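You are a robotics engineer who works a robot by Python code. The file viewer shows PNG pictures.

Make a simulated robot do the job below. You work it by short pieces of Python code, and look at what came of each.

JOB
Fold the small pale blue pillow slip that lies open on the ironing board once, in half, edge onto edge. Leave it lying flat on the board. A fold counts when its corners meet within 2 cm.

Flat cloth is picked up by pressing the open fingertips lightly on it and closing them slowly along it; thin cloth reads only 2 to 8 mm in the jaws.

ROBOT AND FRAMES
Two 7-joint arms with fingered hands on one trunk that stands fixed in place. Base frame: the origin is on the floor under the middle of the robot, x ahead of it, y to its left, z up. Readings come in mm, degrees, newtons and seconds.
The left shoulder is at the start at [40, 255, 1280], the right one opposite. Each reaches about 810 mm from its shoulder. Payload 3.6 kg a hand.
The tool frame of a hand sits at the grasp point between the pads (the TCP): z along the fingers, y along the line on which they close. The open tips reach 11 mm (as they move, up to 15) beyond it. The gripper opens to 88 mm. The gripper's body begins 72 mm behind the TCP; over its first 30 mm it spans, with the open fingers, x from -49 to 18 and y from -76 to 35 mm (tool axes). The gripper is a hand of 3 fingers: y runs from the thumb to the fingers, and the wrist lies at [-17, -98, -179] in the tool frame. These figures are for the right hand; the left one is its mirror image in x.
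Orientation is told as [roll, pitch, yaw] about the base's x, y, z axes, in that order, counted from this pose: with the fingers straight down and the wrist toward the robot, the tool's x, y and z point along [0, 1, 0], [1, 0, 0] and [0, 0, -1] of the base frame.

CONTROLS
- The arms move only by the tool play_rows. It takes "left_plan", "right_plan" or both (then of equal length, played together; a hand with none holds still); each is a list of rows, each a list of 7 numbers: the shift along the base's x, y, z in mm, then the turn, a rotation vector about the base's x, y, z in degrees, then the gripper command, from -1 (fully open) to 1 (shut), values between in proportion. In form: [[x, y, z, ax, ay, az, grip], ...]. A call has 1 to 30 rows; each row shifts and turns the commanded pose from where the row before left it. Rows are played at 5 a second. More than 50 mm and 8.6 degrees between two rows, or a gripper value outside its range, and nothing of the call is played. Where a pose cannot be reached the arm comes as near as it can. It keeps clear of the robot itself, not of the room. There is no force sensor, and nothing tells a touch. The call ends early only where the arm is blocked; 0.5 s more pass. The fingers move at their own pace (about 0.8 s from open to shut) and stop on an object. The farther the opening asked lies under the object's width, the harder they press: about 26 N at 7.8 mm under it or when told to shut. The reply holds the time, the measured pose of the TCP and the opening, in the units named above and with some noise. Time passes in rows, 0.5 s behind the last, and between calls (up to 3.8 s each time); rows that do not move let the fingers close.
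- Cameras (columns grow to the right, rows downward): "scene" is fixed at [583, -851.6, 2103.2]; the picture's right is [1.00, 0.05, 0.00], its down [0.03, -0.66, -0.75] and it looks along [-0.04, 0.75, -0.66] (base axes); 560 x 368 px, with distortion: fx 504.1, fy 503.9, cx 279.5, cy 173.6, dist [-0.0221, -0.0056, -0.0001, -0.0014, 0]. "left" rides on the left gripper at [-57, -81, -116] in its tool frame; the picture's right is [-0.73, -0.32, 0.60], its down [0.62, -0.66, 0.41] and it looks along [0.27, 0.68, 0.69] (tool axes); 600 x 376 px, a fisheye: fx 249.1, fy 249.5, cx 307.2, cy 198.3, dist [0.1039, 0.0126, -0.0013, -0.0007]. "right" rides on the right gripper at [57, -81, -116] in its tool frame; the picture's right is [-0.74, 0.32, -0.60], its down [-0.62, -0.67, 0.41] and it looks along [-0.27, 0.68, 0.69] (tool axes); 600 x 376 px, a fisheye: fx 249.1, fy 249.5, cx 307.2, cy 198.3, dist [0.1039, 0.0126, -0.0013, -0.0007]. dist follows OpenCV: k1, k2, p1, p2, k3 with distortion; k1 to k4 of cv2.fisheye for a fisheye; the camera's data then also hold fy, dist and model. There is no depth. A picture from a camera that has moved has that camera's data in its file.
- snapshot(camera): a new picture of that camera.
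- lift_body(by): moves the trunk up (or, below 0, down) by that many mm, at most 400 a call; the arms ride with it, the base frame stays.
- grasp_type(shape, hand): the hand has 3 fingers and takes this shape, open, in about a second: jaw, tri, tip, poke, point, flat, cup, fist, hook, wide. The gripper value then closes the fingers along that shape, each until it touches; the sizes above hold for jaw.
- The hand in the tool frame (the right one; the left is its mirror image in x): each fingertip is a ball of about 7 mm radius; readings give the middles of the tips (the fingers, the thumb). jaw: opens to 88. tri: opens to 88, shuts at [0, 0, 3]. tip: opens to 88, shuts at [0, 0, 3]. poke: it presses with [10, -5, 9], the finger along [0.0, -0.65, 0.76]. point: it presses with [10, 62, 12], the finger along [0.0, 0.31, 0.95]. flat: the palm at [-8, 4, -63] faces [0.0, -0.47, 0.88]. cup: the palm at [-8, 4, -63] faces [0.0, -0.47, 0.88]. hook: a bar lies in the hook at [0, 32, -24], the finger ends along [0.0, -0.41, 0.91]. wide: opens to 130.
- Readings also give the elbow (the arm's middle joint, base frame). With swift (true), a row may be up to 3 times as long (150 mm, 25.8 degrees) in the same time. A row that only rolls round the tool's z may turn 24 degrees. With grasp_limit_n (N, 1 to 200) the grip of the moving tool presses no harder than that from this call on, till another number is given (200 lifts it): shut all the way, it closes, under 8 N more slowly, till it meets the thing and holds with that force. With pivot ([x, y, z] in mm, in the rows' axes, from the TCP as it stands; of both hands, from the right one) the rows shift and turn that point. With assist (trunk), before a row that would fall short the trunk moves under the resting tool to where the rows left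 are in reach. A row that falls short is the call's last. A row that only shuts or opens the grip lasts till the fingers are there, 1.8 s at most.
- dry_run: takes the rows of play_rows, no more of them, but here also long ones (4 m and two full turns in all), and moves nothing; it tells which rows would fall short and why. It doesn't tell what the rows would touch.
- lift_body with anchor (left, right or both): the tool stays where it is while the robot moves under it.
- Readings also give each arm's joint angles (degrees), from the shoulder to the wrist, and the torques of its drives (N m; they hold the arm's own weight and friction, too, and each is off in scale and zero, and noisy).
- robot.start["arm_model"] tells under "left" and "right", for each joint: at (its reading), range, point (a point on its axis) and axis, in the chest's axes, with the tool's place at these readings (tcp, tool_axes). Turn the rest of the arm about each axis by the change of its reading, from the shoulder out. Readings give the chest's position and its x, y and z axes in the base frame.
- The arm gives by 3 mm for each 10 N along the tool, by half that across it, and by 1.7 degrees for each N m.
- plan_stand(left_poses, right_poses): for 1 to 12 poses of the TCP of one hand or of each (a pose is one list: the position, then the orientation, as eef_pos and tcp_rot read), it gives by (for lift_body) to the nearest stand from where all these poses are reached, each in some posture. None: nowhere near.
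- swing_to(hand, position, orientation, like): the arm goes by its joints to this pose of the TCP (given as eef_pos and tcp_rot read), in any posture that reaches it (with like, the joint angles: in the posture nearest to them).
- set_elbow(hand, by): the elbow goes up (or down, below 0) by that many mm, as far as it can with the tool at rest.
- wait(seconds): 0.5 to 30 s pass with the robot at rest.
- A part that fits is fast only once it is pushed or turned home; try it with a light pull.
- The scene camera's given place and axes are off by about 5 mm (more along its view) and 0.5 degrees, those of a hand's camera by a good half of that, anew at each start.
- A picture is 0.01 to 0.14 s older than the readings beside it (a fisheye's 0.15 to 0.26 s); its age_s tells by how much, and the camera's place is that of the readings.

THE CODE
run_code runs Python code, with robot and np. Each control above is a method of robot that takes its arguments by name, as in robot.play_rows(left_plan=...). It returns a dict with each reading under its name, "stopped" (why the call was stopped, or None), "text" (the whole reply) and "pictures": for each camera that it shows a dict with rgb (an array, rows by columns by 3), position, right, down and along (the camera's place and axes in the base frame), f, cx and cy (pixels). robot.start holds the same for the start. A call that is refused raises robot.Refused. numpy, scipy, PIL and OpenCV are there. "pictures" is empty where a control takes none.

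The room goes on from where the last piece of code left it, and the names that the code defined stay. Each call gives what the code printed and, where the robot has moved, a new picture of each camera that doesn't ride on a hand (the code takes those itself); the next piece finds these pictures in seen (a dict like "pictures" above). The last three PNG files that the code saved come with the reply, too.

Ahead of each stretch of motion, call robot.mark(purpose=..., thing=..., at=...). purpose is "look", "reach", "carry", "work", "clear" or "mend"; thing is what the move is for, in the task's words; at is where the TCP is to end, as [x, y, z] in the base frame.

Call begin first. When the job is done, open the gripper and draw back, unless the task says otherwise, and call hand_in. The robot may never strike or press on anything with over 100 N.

Request:
begin()

```text
The code runs in /workdir/runs/start0.
t: 0.0
left_eef_pos: [348.8, 463.1, 1107.9]
left_tcp_rot: [-0.1, 0.1, 0.0]
left_finger_gap: 87.6
left_shape: jaw
left_fingertips: [[-10.4, 50.8, 2.5], [9.8, 51.4, 3.2], [0.5, -49.7, 1.2]]
left_joint angles: [-6.5, 51.0, 40.3, 130.3, 62.1, -97.0, 11.2]
left_joint torques: [3.62, 9.63, 3.62, 1.67, -0.13, 0.34, 0.04]
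left_elbow: [32.7, 507.3, 1100.5]
right_eef_pos: [407.6, 73.1, 1111.5]
right_tcp_rot: [-0.1, 0.1, 0.0]
right_finger_gap: 87.7
right_shape: jaw
right_fingertips: [[10.2, 51.5, 2.6], [-10.0, 50.8, 3.1], [-0.3, -51.5, 1.8]]
right_joint angles: [83.6, 0.2, -79.9, 106.0, 45.7, -108.4, 94.0]
right_joint torques: [16.07, -1.43, 6.87, 0.81, -0.57, 0.0, -0.05]
right_elbow: [348.7, -228.9, 1236.5]
trunk travel left (down, up): [-423.0, 335.0]
chest position: [23.2, 2.9, 1280.2]
chest axes: [[0.9985, -0.0001, -0.0542], [0.0, 1.0, -0.0015], [0.0542, 0.0015, 0.9985]]
at 0 s; pictures: scene
```

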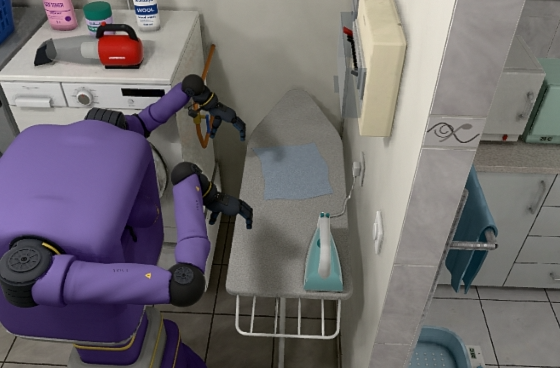

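```python
import numpy as np, cv2
from PIL import Image
print(robot.start.keys())
print(robot.start['arm_model'])
pics={}
for c in ['scene','left','right']:
    r=robot.snapshot(camera=c)
    p=r['pictures'][c]; pics[c]=p
    print(c,{k:v for k,v in p.items() if k!='rgb'})
im=pics['scene']['rgb']
Image.fromarray(im[70:320,200:400]).resize((1000,1250),Image.BICUBIC).save('s.png')
for c in ['left','right']:
    Image.fromarray(pics[c]['rgb']).resize((1200,752),Image.BICUBIC).save(c+'.png')
```

```text
dict_keys(['stopped', 'text', 't', 'left_eef_pos', 'left_tcp_rot', 'left_finger_gap', 'left_shape', 'left_fingertips', 'left_joint angles', 'left_joint torques', 'left_elbow', 'right_eef_pos', 'right_tcp_rot', 'right_finger_gap', 'right_shape', 'right_fingertips', 'right_joint angles', 'right_joint torques', 'right_elbow', 'trunk travel left (down, up)', 'chest position', 'chest axes', 'pictures', 'arm_model'])
{'left': {'at': [-6.49, 51.02, 40.33, 130.31, 62.14, -97.0, 11.16], 'range': [[-66.0, 170.0], [-23.0, 147.0], [-147.0, 147.0], [2.0, 144.0], [-164.0, 164.0], [-115.0, 115.0], [-172.0, 172.0]], 'point': [[17.0, 184.7, 1.0], [17.0, 252.7, 1.1], [10.5, 325.6, -57.3], [18.9, 507.4, -181.5], [94.0, 514.6, -121.1], [224.3, 476.7, 20.2], [259.8, 476.7, -21.9]], 'axis': [[0.0001, -1.0, -0.0015], [0.9938, 0.0002, -0.1108], [0.0698, -0.7783, 0.6241], [0.5776, -0.4785, -0.6614], [-0.6654, 0.1934, -0.721], [-0.1482, -0.9808, -0.1263], [-0.6451, -0.0009, 0.7641]], 'slides': [False, False, False, False, False, False, False], 'tcp': [331.9, 460.1, -153.1], 'tool_axes': [[0.0003, 1.0, 0.0015], [0.9985, -0.0004, 0.0553], [0.0553, 0.0015, -0.9985]]}, 'right': {'at': [83.62, 0.16, -79.85, 106.03, 45.67, -108.35, 94.03], 'range': [[-66.0, 170.0], [-23.0, 147.0], [-147.0, 147.0], [2.0, 144.0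], [-164.0, 164.0], [-115.0, 115.0], [-172.0, 172.0]], 'point': [[17.0, -188.5, 0.4], [17.0, -256.5, 0.3], [110.1, -256.7, -9.8], [327.8, -228.6, -28.5], [332.5, -133.5, -11.7], [282.8, 51.9, 27.3], [318.3, 52.0, -14.7]], 'axis': [[0.0001, -1.0, -0.0015], [-0.1089, 0.0014, -0.9941], [0.994, -0.0025, -0.1089], [0.1067, -0.1776, 0.9783], [-0.2536, 0.9465, 0.1995], [0.7623, 0.0686, 0.6436], [0.645, 0.0012, -0.7642]], 'slides': [False, False, False, False, False, False, False], 'tcp': [390.4, 68.9, -145.9], 'tool_axes': [[0.0005, 1.0, 0.0019], [0.9985, -0.0006, 0.0552], [0.0553, 0.0019, -0.9985]]}}
scene {'position': array([ 583. , -851.6, 2103.2]), 'right': array([0.9987, 0.0519, 0.    ]), 'down': array([ 0.0343, -0.6595, -0.751 ]), 'along': array([-0.039 ,  0.7499, -0.6604]), 'f': 504.1, 'cx': 279.5, 'cy': 173.6, 'fy': 503.9, 'dist': array([-0.0221, -0.0056, -0.0001, -0.0014,  0.    ]), 'model': 'radial', 'age_s': 0.089}
left {'position': array([ 268.4,  406.4, 1223.8]), 'right': array([-0.3186, -0.7356, -0.5979]), 'down': array([-0.6646,  0.6231, -0.4125]), 'along': array([ 0.6759,  0.2659, -0.6873]), 'f': 249.1, 'cx': 307.2, 'cy': 198.3, 'fy': 249.5, 'dist': array([ 0.1039,  0.0126, -0.0013, -0.0007]), 'model': 'fisheye', 'age_s': 0.225}
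right {'position': array([ 328.2,  130.3, 1227.7]), 'right': array([ 0.3192, -0.7332,  0.6005]), 'down': array([-0.6647, -0.6249, -0.4095]), 'along': array([ 0.6754, -0.2684, -0.6868]), 'f': 249.1, 'cx': 307.2, 'cy': 198.3, 'fy': 249.5, 'dist': array([ 0.1039,  0.0126, -0.0013, -0.0007]), 'model': 'fisheye', 'age_s': 0.227}
at 0 s; pictures: s.png, left.png, right.png
```

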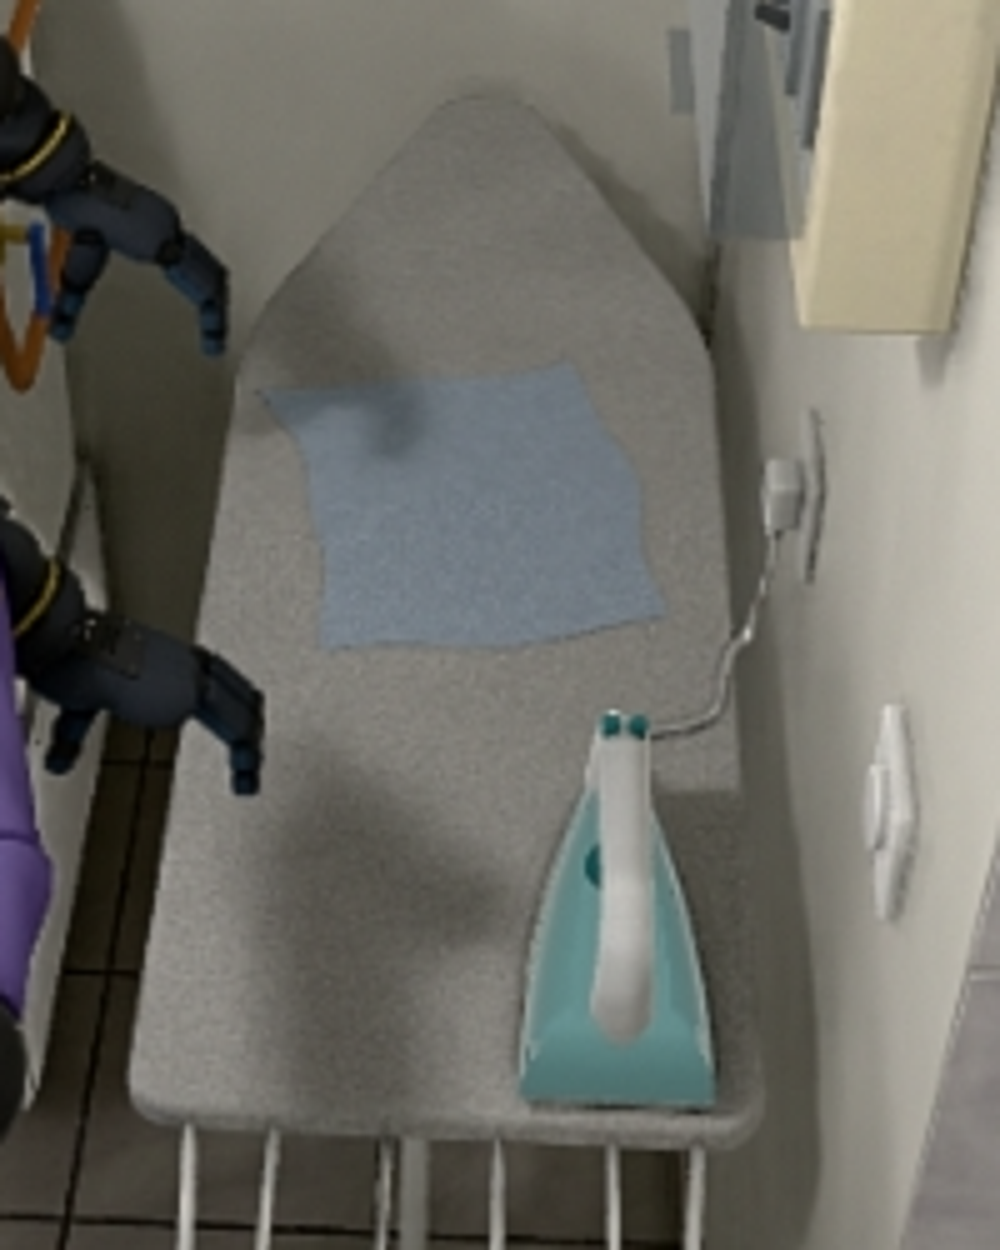

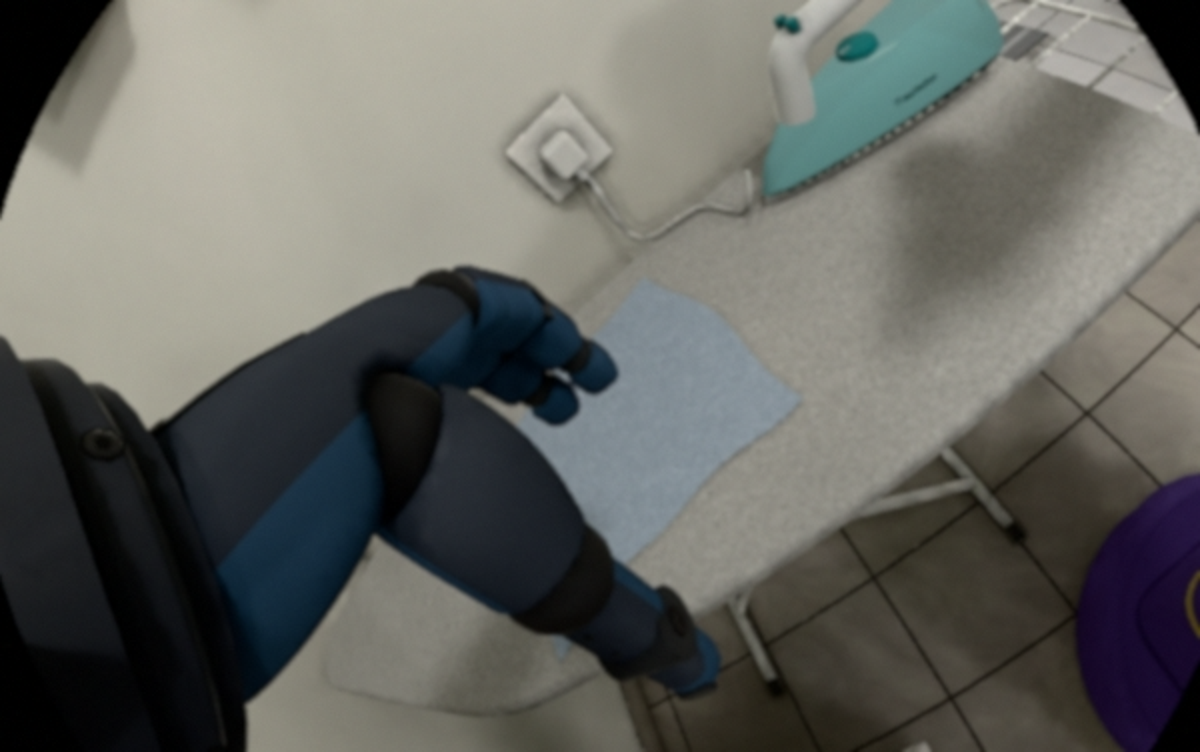

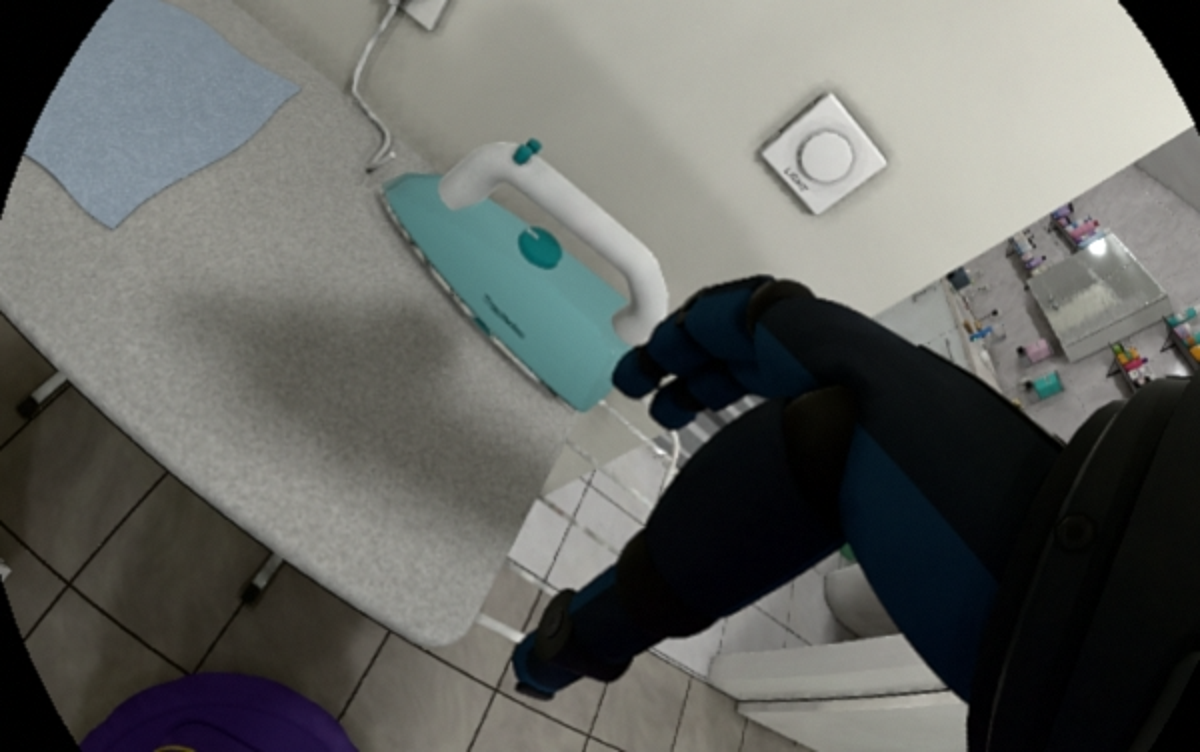

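```python
def KD(p):
    return np.array([[p['f'],0,p['cx']],[0,p.get('fy',p['f']),p['cy']],[0,0,1.]]),np.array(p['dist'],float)
def Rc(p): return np.stack([p['right'],p['down'],p['along']],1)
def ray(p,uv):
    K,D=KD(p); pt=np.array(uv,float).reshape(-1,1,2)
    n=(cv2.fisheye.undistortPoints(pt,K,D) if p['model']=='fisheye' else cv2.undistortPoints(pt,K,D)).reshape(-1,2)
    d=np.c_[n,np.ones(len(n))]@Rc(p).T
    d/=np.linalg.norm(d,axis=1)[:,None]
    return d[0] if np.ndim(uv)==1 else d
def proj(p,X):
    K,D=KD(p); X=np.array(X,float).reshape(-1,3)
    c=(X-p['position'])@Rc(p)
    if p['model']=='fisheye':
        r=np.hypot(c[:,0],c[:,1]); th=np.arctan2(r,c[:,2])
        td=th*(1+D[0]*th**2+D[1]*th**4+D[2]*th**6+D[3]*th**8)
        s=td/np.maximum(r,1e-9)
        return np.c_[K[0,0]*c[:,0]*s+K[0,2],K[1,1]*c[:,1]*s+K[1,2]]
    return cv2.projectPoints(c.reshape(-1,1,3),np.zeros(3),np.zeros(3),K,D)[0].reshape(-1,2)
def tri(obs):
    A=np.zeros((3,3));b=np.zeros(3)
    for p,uv in obs:
        d=ray(p,uv);M=np.eye(3)-np.outer(d,d);A+=M;b+=M@p['position']
    X=np.linalg.solve(A,b)
    res=[np.linalg.norm(np.cross(X-p['position'],ray(p,uv))) for p,uv in obs]
    return X.round(1),np.round(res,1)
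def onz(p,uv,z):
    d=ray(p,uv); return p['position']+d*(z-p['position'][2])/d[2]
S=lambda u,v:((u+.5)/5-.5+200,(v+.5)/5-.5+70)
H=lambda u,v:((u+.5)/2-.5,(v+.5)/2-.5)
s,l,r=pics['scene'],pics['left'],pics['right']
print('C',tri([(s,S(667,613)),(l,H(645,280)),(r,H(301,89))]),tri([(l,H(645,280)),(r,H(301,89))]))
print('D',tri([(s,S(325,648)),(l,H(801,398)),(r,H(113,229))]),tri([(l,H(801,398)),(r,H(113,229))]))
print('A',tri([(s,S(263,392)),(l,H(560,657))]))
print('iron tip',tri([(l,H(765,200)),(r,H(382,190))]))
print('iron btn',tri([(s,S(625,725)),(l,H(788,23)),(r,H(527,151))]))
print('plug',tri([(s,S(780,493)),(l,H(563,155))]))
def ortho(p,z,x0=300,x1=850,y0=-150,y1=800,sc=1.5):
    # up = +x, left = +y
    xs=np.arange(x1,x0,-1/sc); ys=np.arange(y1,y0,-1/sc)
    Y,X=np.meshgrid(ys,xs)
    uv=proj(p,np.c_[X.ravel(),Y.ravel(),np.full(X.size,z)]).astype(np.float32)
    o=cv2.remap(p['rgb'],uv[:,0].reshape(X.shape),uv[:,1].reshape(X.shape),cv2.INTER_CUBIC)
    return o
def grid(o,x0=300,x1=850,y0=-150,y1=800,sc=1.5,st=50):
    o=o.copy()
    for x in range(int(np.ceil(x0/st))*st,int(x1)+1,st):
        v=int((x1-x)*sc); cv2.putText(o,str(x),(2,v-2),0,0.45,(255,255,0),1)
        for y in range(int(np.ceil(y0/st))*st,int(y1)+1,st):
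            u=int((y1-y)*sc); cv2.drawMarker(o,(u,v),(255,0,0),cv2.MARKER_CROSS,7,1)
    for y in range(int(np.ceil(y0/st))*st,int(y1)+1,st):
        cv2.putText(o,str(y),(int((y1-y)*sc)+2,14),0,0.45,(255,255,0),1)
    return o
```

```text
C (array([705.9, 443. , 886. ]), array([2.2, 2.8, 2.3])) (array([713.5, 446. , 880.9]), array([0.7, 0.7]))
D (array([469.8, 397.6, 883.3]), array([3.5, 3.7, 2.5])) (array([474.3, 399.8, 878. ]), array([1.5, 1.5]))
A (array([399.9, 676.1, 890.9]), array([4.8, 4.8]))
iron tip (array([673.7, 296.7, 886.7]), array([1.3, 1.3]))
iron btn (array([ 663.9,  199. , 1024.3]), array([2.3, 2.1, 0.3]))
plug (array([ 768.8,  416.9, 1026.1]), array([3.8, 3.8]))
at 0 s; pictures: none, as the robot has not moved
```

```python
for c in ['scene','left','right']:
    Image.fromarray(grid(ortho(pics[c],883,y0=200,y1=850,sc=2),y0=200,y1=850,sc=2)).save('o_'+c+'.png')
for n,uv in dict(A=S(263,392),B=S(570,363),C=S(667,613),D=S(325,648)).items(): print(n,onz(s,uv,885).round(1))
```

```text
A [397.4 676.6 885. ]
B [635.5 725.8 885. ]
C [704.  442.6 885. ]
D [466.6 395.  885. ]
at 0 s; pictures: o_scene.png, o_left.png, o_right.png
```

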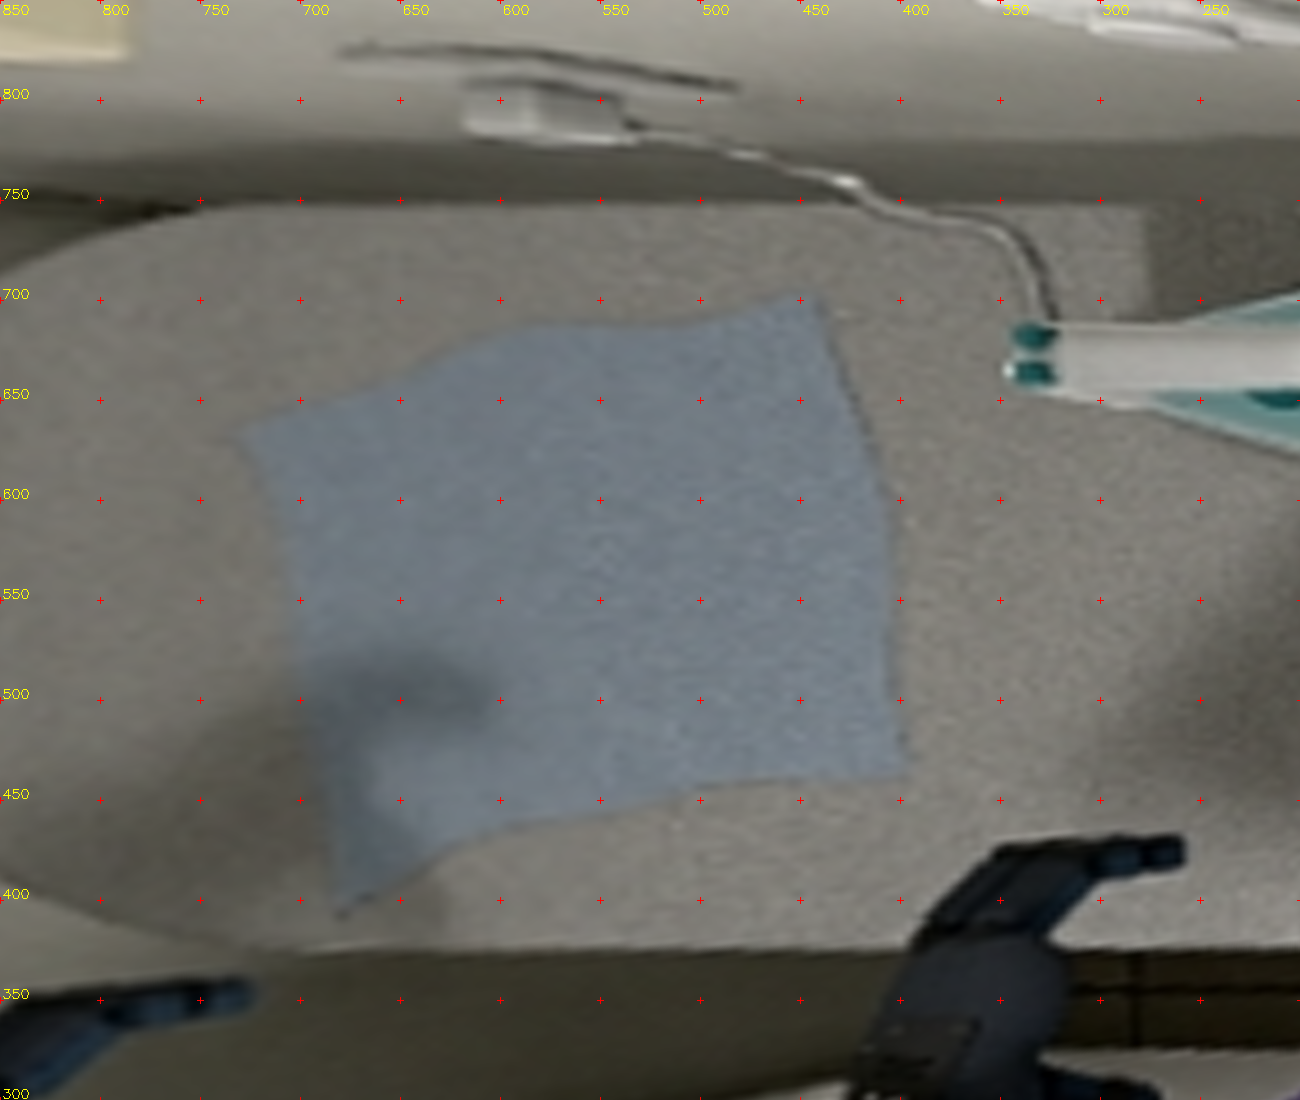

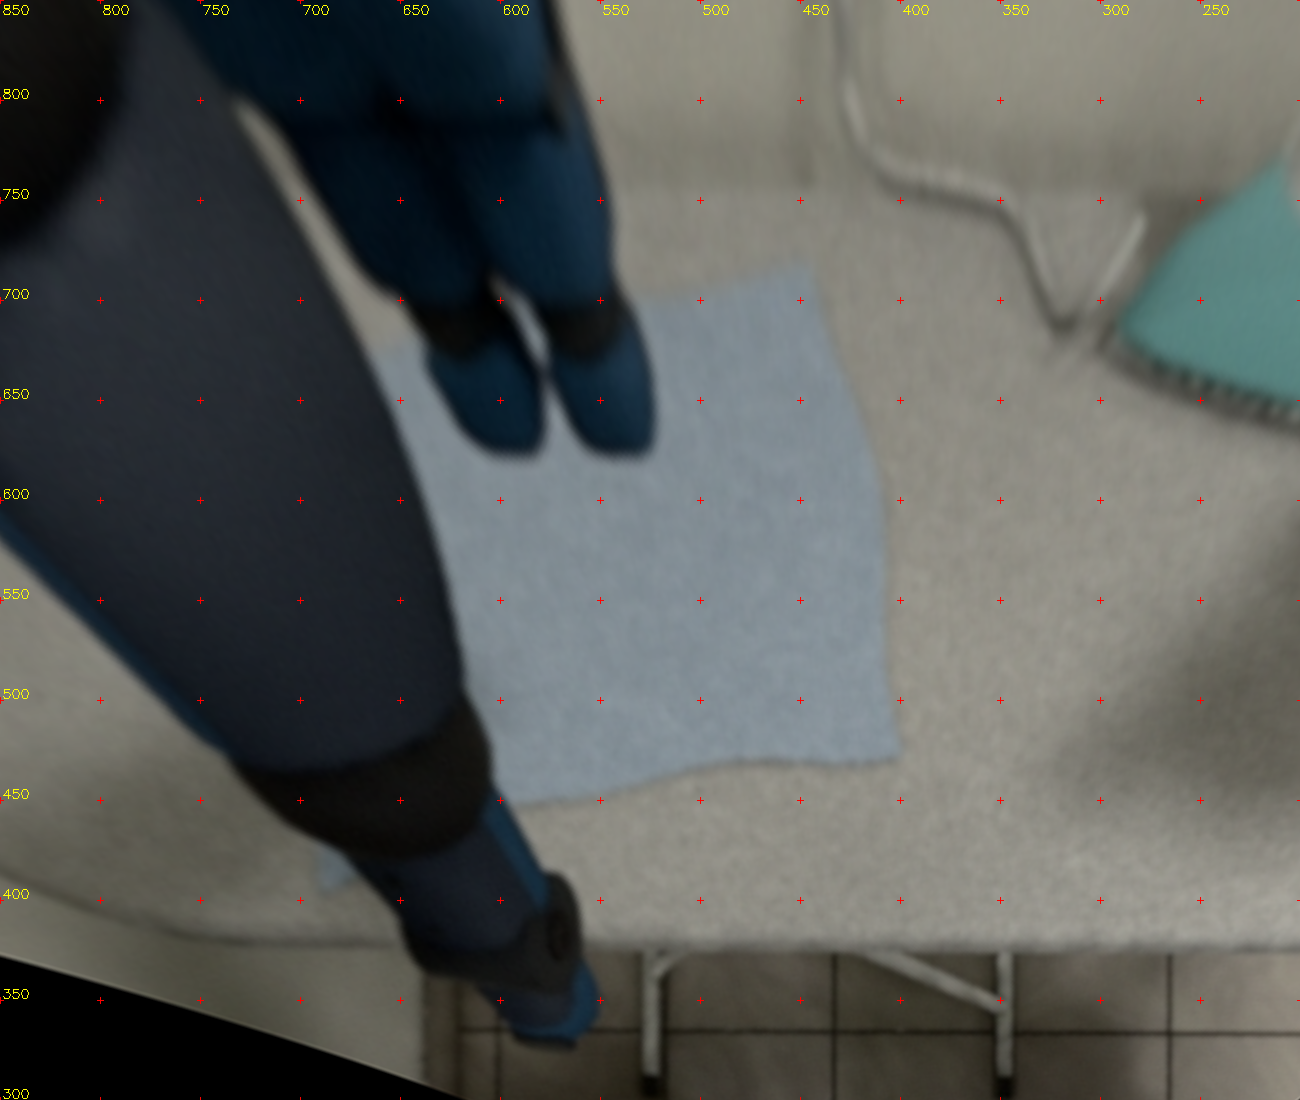

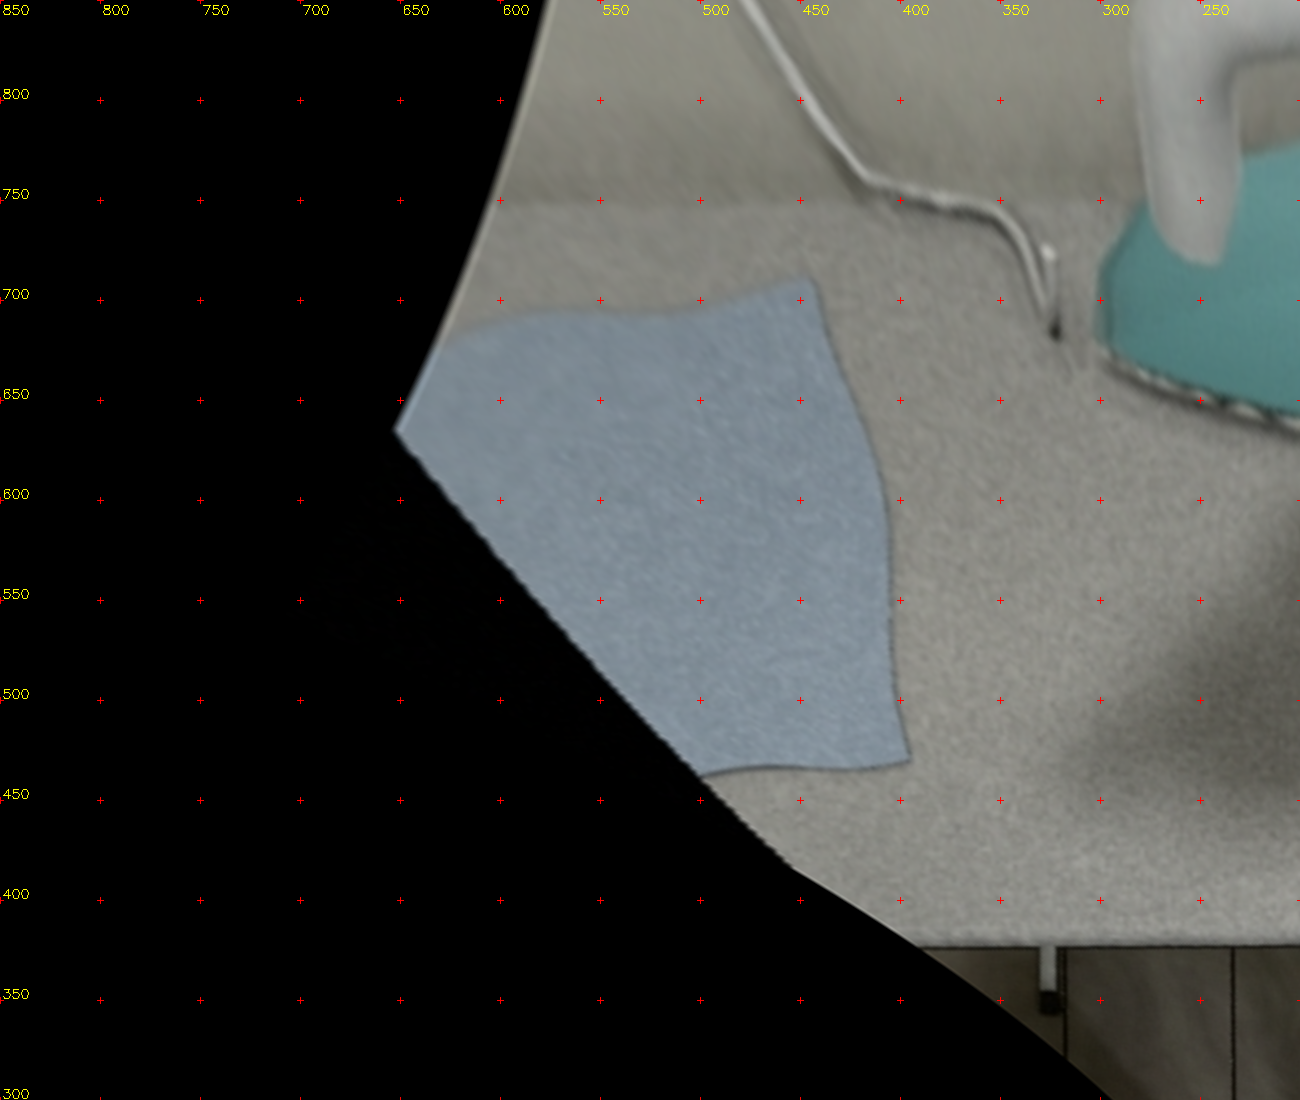

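```python
def ps(**k):
    try:
        r=robot.plan_stand(**k); return r['text']
    except robot.Refused as e: return 'REF '+str(e)
print('L midCD',ps(left_poses=[[589,430,893,0,0,104]]))
print('L midAB',ps(left_poses=[[519,704,893,0,0,104]]))
print('L B',ps(left_poses=[[630,715,893,0,0,60]]))
print('L C',ps(left_poses=[[700,450,893,0,0,14]]))
for pos in [[480,410,893],[600,430,893],[690,460,893]]:
  for pit in [0,-30,-50]:
    print('R',pos,pit,ps(right_poses=[pos+[0,pit,55]]))
```

```text
L midCD by: -300.0
L midAB by: -300.0
L B by: None
L C by: -400.0
R [480, 410, 893] 0 by: None
R [480, 410, 893] -30 by: None
R [480, 410, 893] -50 by: None
R [600, 430, 893] 0 by: None
R [600, 430, 893] -30 by: None
R [600, 430, 893] -50 by: None
R [690, 460, 893] 0 by: None
R [690, 460, 893] -30 by: None
R [690, 460, 893] -50 by: None
at 0 s; pictures: scene
```

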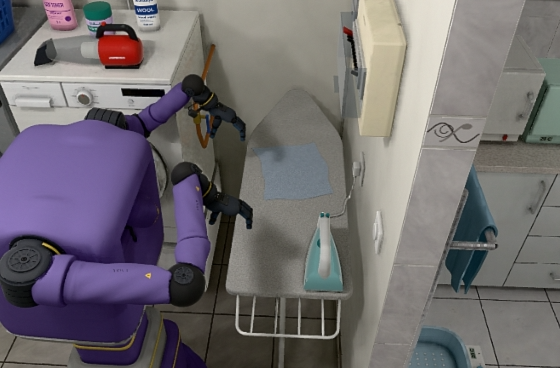

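```python
import time
for x in range(620,860,20):
    print(x,ps(left_poses=[[x,240,893,0,0,0]]),end='; ')
print()
for yaw in [80,90,102]:
  for y in [660,680,700]:
    print(yaw,y,ps(left_poses=[[523,y,893,0,0,yaw]]),end='; ')
  print()
r=robot.dry_run(left_plan=[[523-348.8,680-463.1,940-1107.9,0,0,102,0]]); print(r['text'])
Image.fromarray(pics['scene']['rgb'][0:280,0:280]).resize((1120,1120),Image.BICUBIC).save('s.png')
Image.fromarray(pics['right']['rgb'][0:130,0:170]).resize((1190,910),Image.BICUBIC).save('r.png')
```

```text
620 by: -100.0; 640 by: -200.0; 660 by: -200.0; 680 by: -200.0; 700 by: -300.0; 720 by: -400.0; 740 by: -400.0; 760 by: -400.0; 780 by: -400.0; 800 by: -400.0; 820 by: -400.0; 840 by: None; 
80 660 by: -300.0; 80 680 by: -300.0; 80 700 by: -300.0; 
90 660 by: -300.0; 90 680 by: -300.0; 90 700 by: -300.0; 
102 660 by: -400.0; 102 680 by: -300.0; 102 700 by: -300.0; 
left hand would fall short: row 1 (row 1: the arm is stretched; short by 4.0 mm and 1.0 degrees; the last pose is in reach with the trunk moved by -150.0 mm; with assist the robot looks for a place from which the rows are in reach)
left fingertips at the last pose, as now bent (base frame): [[521.0, 731.0, 937.0], [501.0, 727.0, 937.0], [532.0, 629.0, 939.0]]
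at 0 s; pictures: scene, s.png, r.png
```

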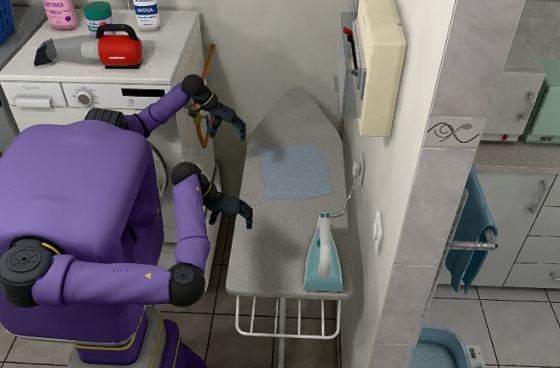

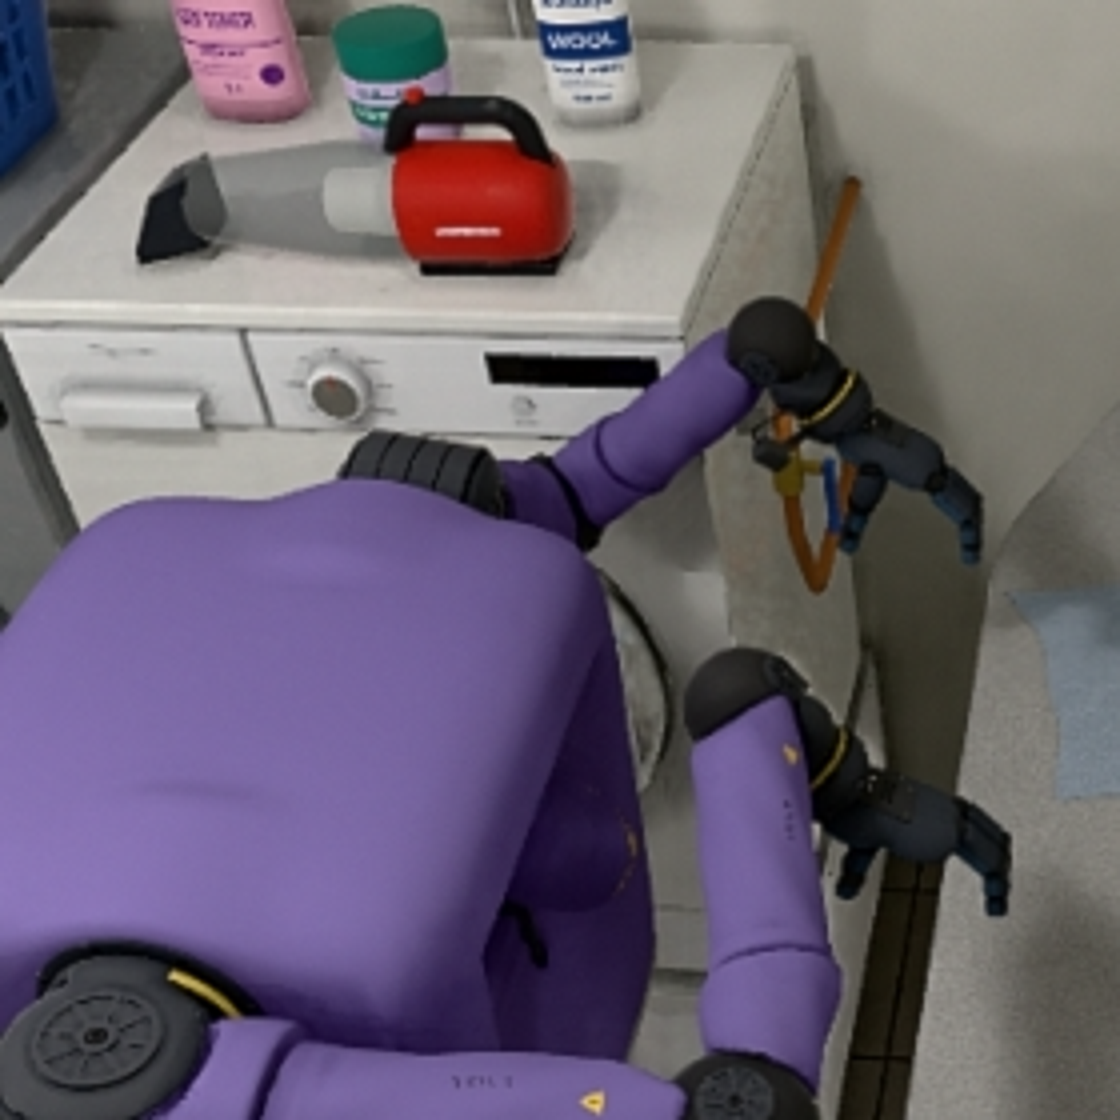

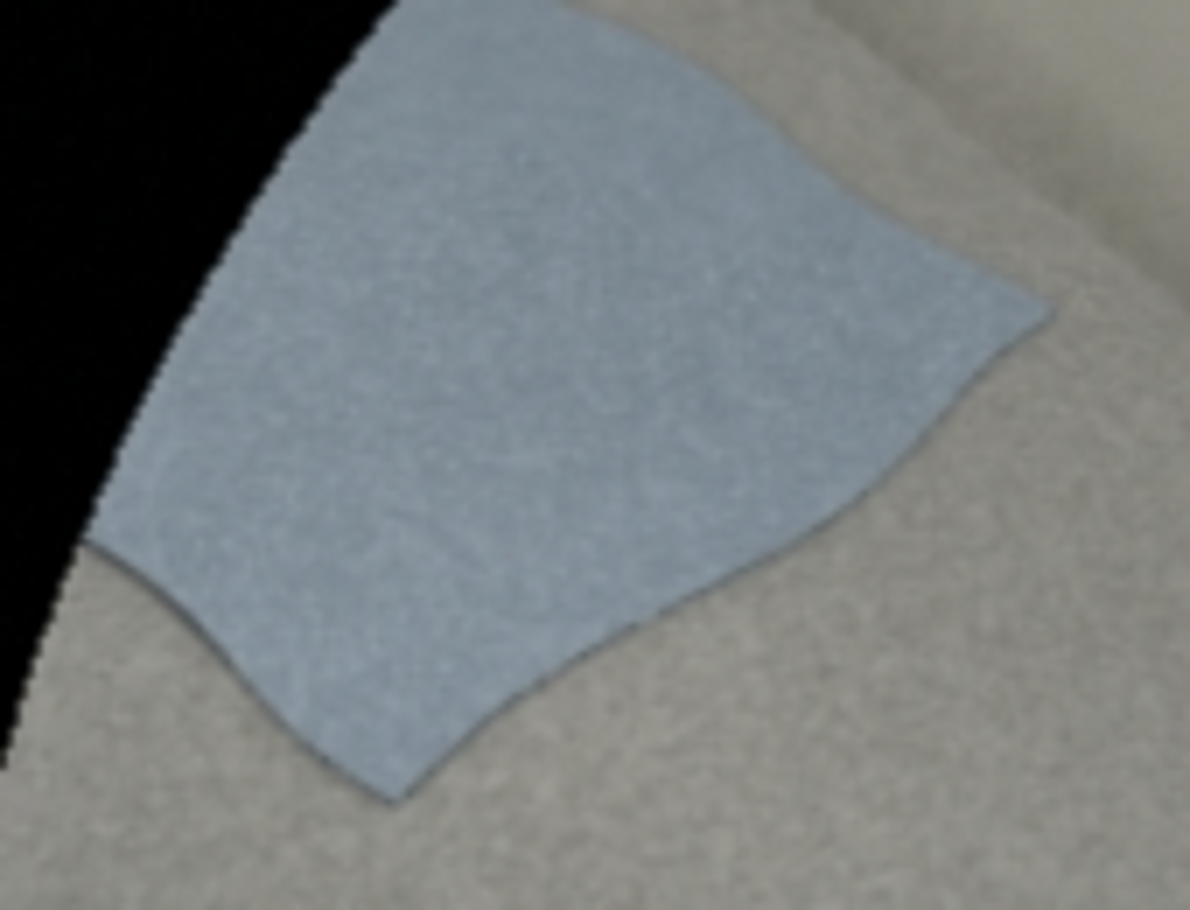

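```python
import shutil,os,scipy
print(shutil.which('gcc'),shutil.which('cc'),os.cpu_count(),scipy.__version__)
from scipy.spatial.transform import Rotation as Rot
print('washer corner',onz(s,(171,81),850),onz(s,(199,11),850))
R0=np.array([[0,1,0],[1,0,0],[0,0,-1.]]).T
def Rtool(rpy): return Rot.from_euler('xyz',rpy,degrees=True).as_matrix()@R0
AM=robot.start['arm_model']
def fk(hand,q,cp,ca):
    m=AM[hand];R=np.eye(3);t=np.zeros(3);pts=[]
    for i in range(7):
        p=np.array(m['point'][i]);a=np.array(m['axis'][i]);a=a/np.linalg.norm(a)
        pts.append(R@p+t)
        Ri=Rot.from_rotvec(a*np.radians(q[i]-m['at'][i])).as_matrix()
        t=R@(p-Ri@p)+t;R=R@Ri
    C=np.array(ca).T
    return C@(R@np.array(m['tcp'])+t)+cp, C@R@np.array(m['tool_axes']).T, np.array(pts)@C.T+cp
st=robot.start
print(fk('left',st['left_joint angles'],np.array(st['chest position']),st['chest axes']))
from scipy.optimize import least_squares
def ik(hand,pos,Rt,q0,cp,ca,w=0.02):
    rg=np.array(AM[hand]['range'])
    def f(q):
        p,R,_=fk(hand,q,cp,ca)
        return np.r_[p-pos,np.degrees(Rot.from_matrix(R@Rt.T).as_rotvec())*3,w*(q-q0)]
    o=least_squares(f,np.clip(q0,rg[:,0]+1.1,rg[:,1]-1.1),bounds=(rg[:,0]+1,rg[:,1]-1))
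    return o.x,np.abs(o.fun[:6]).max()
q=np.array(st['right_joint angles'])
for dz in [0,-50,-100,-150,-200]:
    cp=np.array(st['chest position'])+[0,0,dz]
    q,e=ik('right',np.array(st['right_eef_pos']),Rtool([0,0,0]),q,cp,st['chest axes']);print(dz,q.round(),round(e,1),fk('right',q,cp,st['chest axes'])[2][3].round())
```

```text
None None 2 1.16.1
washer corner [ -41.88912168 1212.25357444  850.        ] [ -46.75190915 2014.93774716  850.        ]
(array([ 346.30785575,  462.73991484, 1108.38007527]), array([[-5.07027982e-04,  9.99999912e-01,  5.67392344e-04],
       [ 1.00000208e+00,  4.71259447e-04, -4.24807431e-04],
       [-4.40727904e-04,  5.67785832e-04, -1.00000211e+00]]), array([[  40.2287    ,  187.5998    , 1280.00005   ],
       [  40.23411959,  255.59995   , 1279.99789883],
       [  30.5642688 ,  328.39244659, 1221.90506961],
       [  32.19604722,  509.95513511, 1097.09006391],
       [ 110.49553441,  517.25442661, 1153.26257532],
       [ 248.34217902,  479.59912228, 1287.27210115],
       [ 281.48378084,  479.54331219, 1243.29354664]]))
0 [  84.   -0.  -80.  105.   45. -108.   94.] 0.0 [ 349. -225. 1234.]
-50 [  88.   -1.  -75.  104.   50. -111.   92.] 0.0 [ 351. -219. 1211.]
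-100 [  94.   -2.  -70.  101.   55. -114.   90.] 0.0 [ 351. -213. 1194.]
-150 [ 101.   -3.  -68.   97.   62. -114.   88.] 0.0 [ 346. -211. 1186.]
-200 [ 109.   -3.  -66.   91.   67. -114.   85.] 0.0 [ 335. -208. 1176.]
at 0 s; pictures: none, as the robot has not moved
```

```python
def show(r):
    for k in ['t','stopped','left_eef_pos','left_tcp_rot','left_finger_gap','left_fingertips','left_joint angles','left_joint torques','left_elbow']:
        print(k,r.get(k))
robot.mark(purpose='reach',thing='pillow slip',at=[523,678,935])
r=robot.lift_body(by=-150,anchor='right'); print(r['text']); last=r
```

```text
t: 2.1
left_eef_pos: [349.2, 463.0, 1015.3]
left_tcp_rot: [0.0, 0.4, -0.1]
left_finger_gap: 87.6
left_shape: jaw
left_fingertips: [[-10.4, 50.8, 2.5], [9.8, 51.4, 3.2], [0.5, -49.7, 1.2]]
left_joint angles: [-8.4, 49.7, 46.0, 133.1, 64.2, -97.6, 10.4]
left_joint torques: [1.43, 8.84, 4.12, 1.67, -0.1, 0.35, 0.09]
left_elbow: [33.3, 506.1, 1006.5]
right_eef_pos: [408.9, 71.6, 1114.3]
right_tcp_rot: [-0.1, 0.1, 0.0]
right_finger_gap: 87.7
right_shape: jaw
right_fingertips: [[10.2, 51.5, 2.6], [-10.0, 50.8, 3.1], [-0.3, -51.5, 1.8]]
right_joint angles: [97.6, -2.6, -71.7, 105.9, 57.8, -115.4, 95.0]
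right_joint torques: [15.04, -0.58, 6.34, 0.1, -0.57, -0.09, 0.03]
right_elbow: [369.5, -214.6, 1206.2]
trunk travel left (down, up): [-333.0, 424.0]
chest position: [44.7, 0.4, 1189.9]
chest axes: [[0.9941, -0.0002, -0.1084], [0.0002, 1.0, -0.0004], [0.1084, 0.0004, 0.9941]]
stopped: the arm was blocked; the commanded pose is now the measured one
at 2 s; pictures: scene
```

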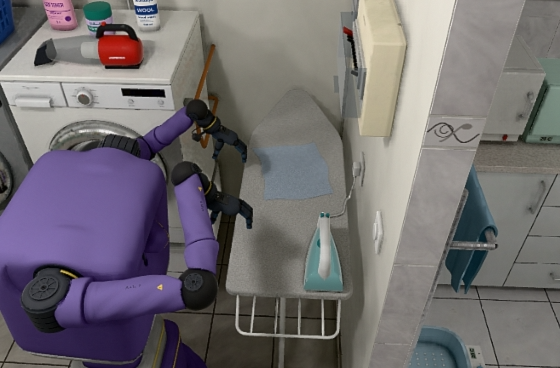

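```python
cur=np.array(last['left_eef_pos'])
for tgt,yaw in [([523,678,893],102),([577,455,900],102),([577,435,930],102),([690,450,893],20)]:
    r=robot.dry_run(left_plan=[list(np.array(tgt)-cur)+[0,0,yaw,0]]); print(tgt,r['text'])
cp=np.array(last['chest position']);ca=last['chest axes']
q=np.array(last['left_joint angles'])
for i in range(1,11):
    a=i/10
    q,e=ik('left',cur+(np.array([523,678,930])-cur)*a,Rtool([0,0,102*a]),q,cp,ca)
    print(q.round(),round(e,1),fk('left',q,cp,ca)[2][3].round())
for tgt in [[523,678,893],[535,630,980],[550,560,1000],[565,500,960],[577,455,900]]:
    q,e=ik('left',np.array(tgt),Rtool([0,0,102]),q,cp,ca)
    print(q.round(),round(e,1),fk('left',q,cp,ca)[2][3].round())
for c in ['scene','left','right']:
    pics[c+'1']=robot.snapshot(camera=c)['pictures'][c]
Image.fromarray(pics['left1']['rgb']).resize((1200,752),Image.BICUBIC).save('left.png')
```

```text
[523, 678, 893] every row is in reach
left fingertips at the last pose, as now bent (base frame): [[521.0, 730.0, 891.0], [502.0, 726.0, 891.0], [532.0, 628.0, 894.0]]
[577, 455, 900] every row is in reach
left fingertips at the last pose, as now bent (base frame): [[575.0, 507.0, 898.0], [556.0, 503.0, 898.0], [586.0, 405.0, 901.0]]
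[577, 435, 930] every row is in reach
left fingertips at the last pose, as now bent (base frame): [[575.0, 487.0, 928.0], [556.0, 483.0, 928.0], [586.0, 385.0, 931.0]]
[690, 450, 893] every row is in reach
left fingertips at the last pose, as now bent (base frame): [[740.0, 458.0, 891.0], [733.0, 477.0, 891.0], [641.0, 433.0, 894.0]]
[ -7.  51.  42. 130.  56. -96.  17.] 0.0 [  42.  507. 1006.]
[ -5.  52.  37. 126.  49. -95.  25.] 0.0 [  52.  510. 1009.]
[ -1.  53.  31. 122.  42. -95.  33.] 0.0 [  65.  512. 1013.]
[  4.  54.  25. 116.  35. -96.  41.] 0.0 [  83.  514. 1017.]
[ 11.  55.  18. 110.  29. -97.  48.] 0.0 [ 104.  513. 1019.]
[ 19.  54.  11. 102.  23. -99.  54.] 0.0 [ 130.  508. 1019.]
[  27.   52.    5.   93.   16. -100.   59.] 0.0 [ 159.  499. 1021.]
[  36.   49.   -0.   81.   10. -101.   64.] 0.0 [ 191.  488. 1026.]
[ 46.  46.  -5.  67.   3. -99.  69.] 0.0 [ 226.  474. 1040.]
[ 59.  42.  -9.  47.  -4. -94.  75.] 0.0 [ 267.  457. 1069.]
[ 57.  40.  -9.  43.  -4. -89.  77.] 0.0 [ 267.  452. 1060.]
[  60.   40.  -11.   58.   -5. -107.   75.] 0.0 [ 275.  450. 1071.]
[  60.   25.    3.   66.  -27. -114.   67.] 0.0 [ 306.  388. 1047.]
[  57.   17.    3.   68.  -31. -114.   72.] 0.0 [ 310.  347. 1022.]
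[  53.   12.    2.   64.  -32. -110.   80.] 0.0 [ 305.  317. 1002.]
at 2 s; pictures: scene, left.png
```

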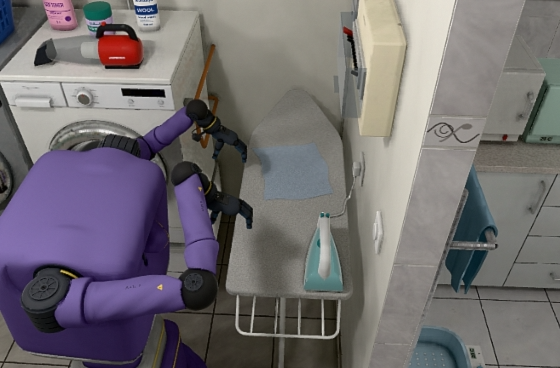

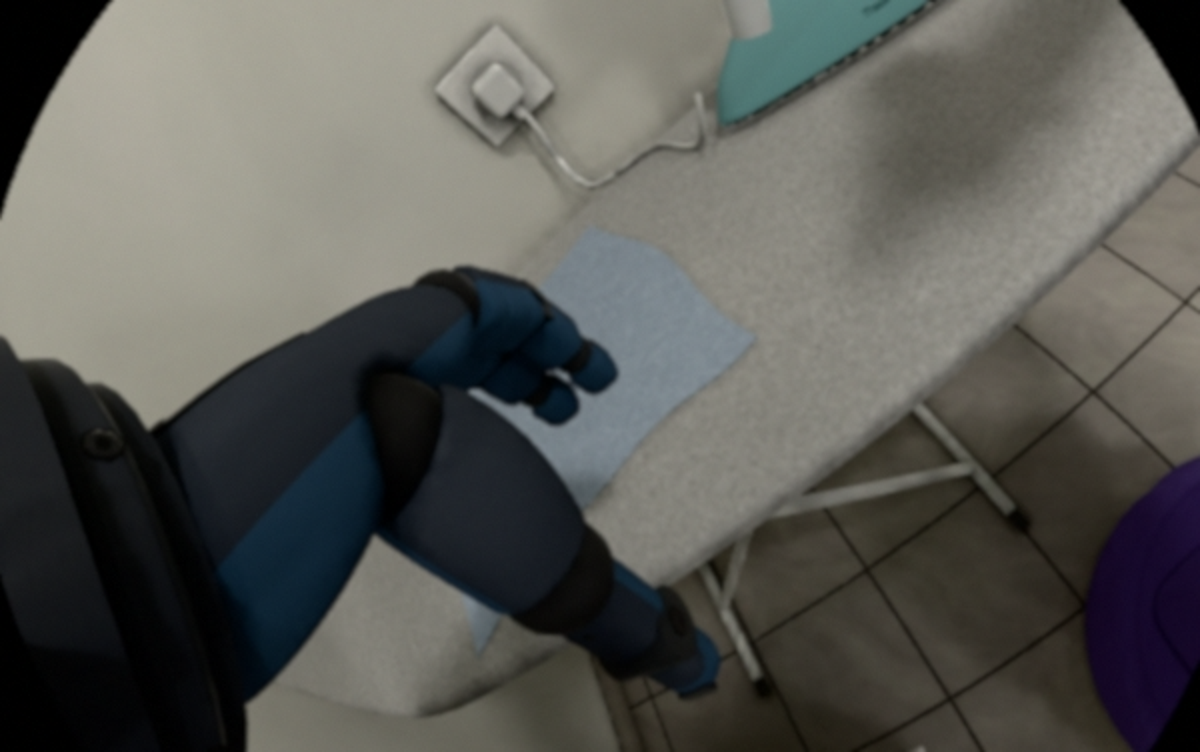

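```python
cmd={'p':np.array(last['left_eef_pos'],float),'R':Rot.from_euler('xyz',last['left_tcp_rot'],degrees=True),'g':-1.0}
def G(gap): return 1-2*gap/88
def E(rpy): return Rot.from_euler('xyz',rpy,degrees=True)
def rows_from(poses):
    p,R=cmd['p'],cmd['R'];rows=[]
    for (pp,RR,g) in poses:
        rows.append([*map(float,np.array(pp)-p),*map(float,np.degrees((RR*R.inv()).as_rotvec())),float(g)]);p,R=np.array(pp,float),RR
    return rows
def play(poses,**k):
    global last
    rows=rows_from(poses)
    r=robot.play_rows(left_plan=rows,**k); last=r
    if r['stopped']:
        cmd.update(p=np.array(r['left_eef_pos'],float),R=E(r['left_tcp_rot']),g=poses[-1][2])
    else: cmd.update(p=np.array(poses[-1][0],float),R=poses[-1][1],g=poses[-1][2])
    return r
def seg(p1,R1,g1,n,start=None,ease=True):
    p0,Ra,g0=start or (cmd['p'],cmd['R'],cmd['g'])
    rv=(R1*Ra.inv()).as_rotvec();out=[]
    for i in range(1,n+1):
        a=i/n
        if ease: a=0.5*a+0.5*(3*a*a-2*a**3)
        out.append((p0+(np.array(p1)-p0)*a,Rot.from_rotvec(rv*a)*Ra,g0+(g1-g0)*a))
    return out
def snap(tag,cams=('scene','left','right')):
    for c in cams: pics[c+tag]=robot.snapshot(camera=c)['pictures'][c]
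def save(name,key,box=None,k=2):
    im=pics[key]['rgb']
    if box: im=im[box[1]:box[3],box[0]:box[2]]
    Image.fromarray(im).resize((im.shape[1]*k,im.shape[0]*k),Image.BICUBIC).save(name)
P=seg([524,672,935],E([0,0,102]),G(42),16)
print(robot.dry_run(left_plan=rows_from(P))['text'])
robot.mark(purpose='reach',thing='pillow slip',at=[524,672,935])
r=play(P);show(r)
snap('2');save('left.png','left2')
Image.fromarray(grid(ortho(pics['left2'],883,350,750,500,850,3),350,750,500,850,3)).save('o.png')
```

```text
every row is in reach
left fingertips at the last pose, as now bent (base frame): [[522.0, 724.0, 933.0], [503.0, 720.0, 933.0], [534.0, 622.0, 935.0]]
t 6.4
stopped None
left_eef_pos [522.9, 671.6, 937.0]
left_tcp_rot [0.2, 0.1, 101.7]
left_finger_gap 42.3
left_fingertips [[-9.1, 28.0, 2.9], [9.8, 27.9, 3.4], [-0.3, -29.3, 2.0]]
left_joint angles [57.3, 43.3, -11.6, 52.2, -0.5, -97.8, 75.7]
left_joint torques [12.23, 7.16, 2.3, 3.85, -0.46, 0.04, 0.03]
left_elbow [260.0, 464.2, 1066.2]
at 6 s; pictures: scene, left.png, o.png
```

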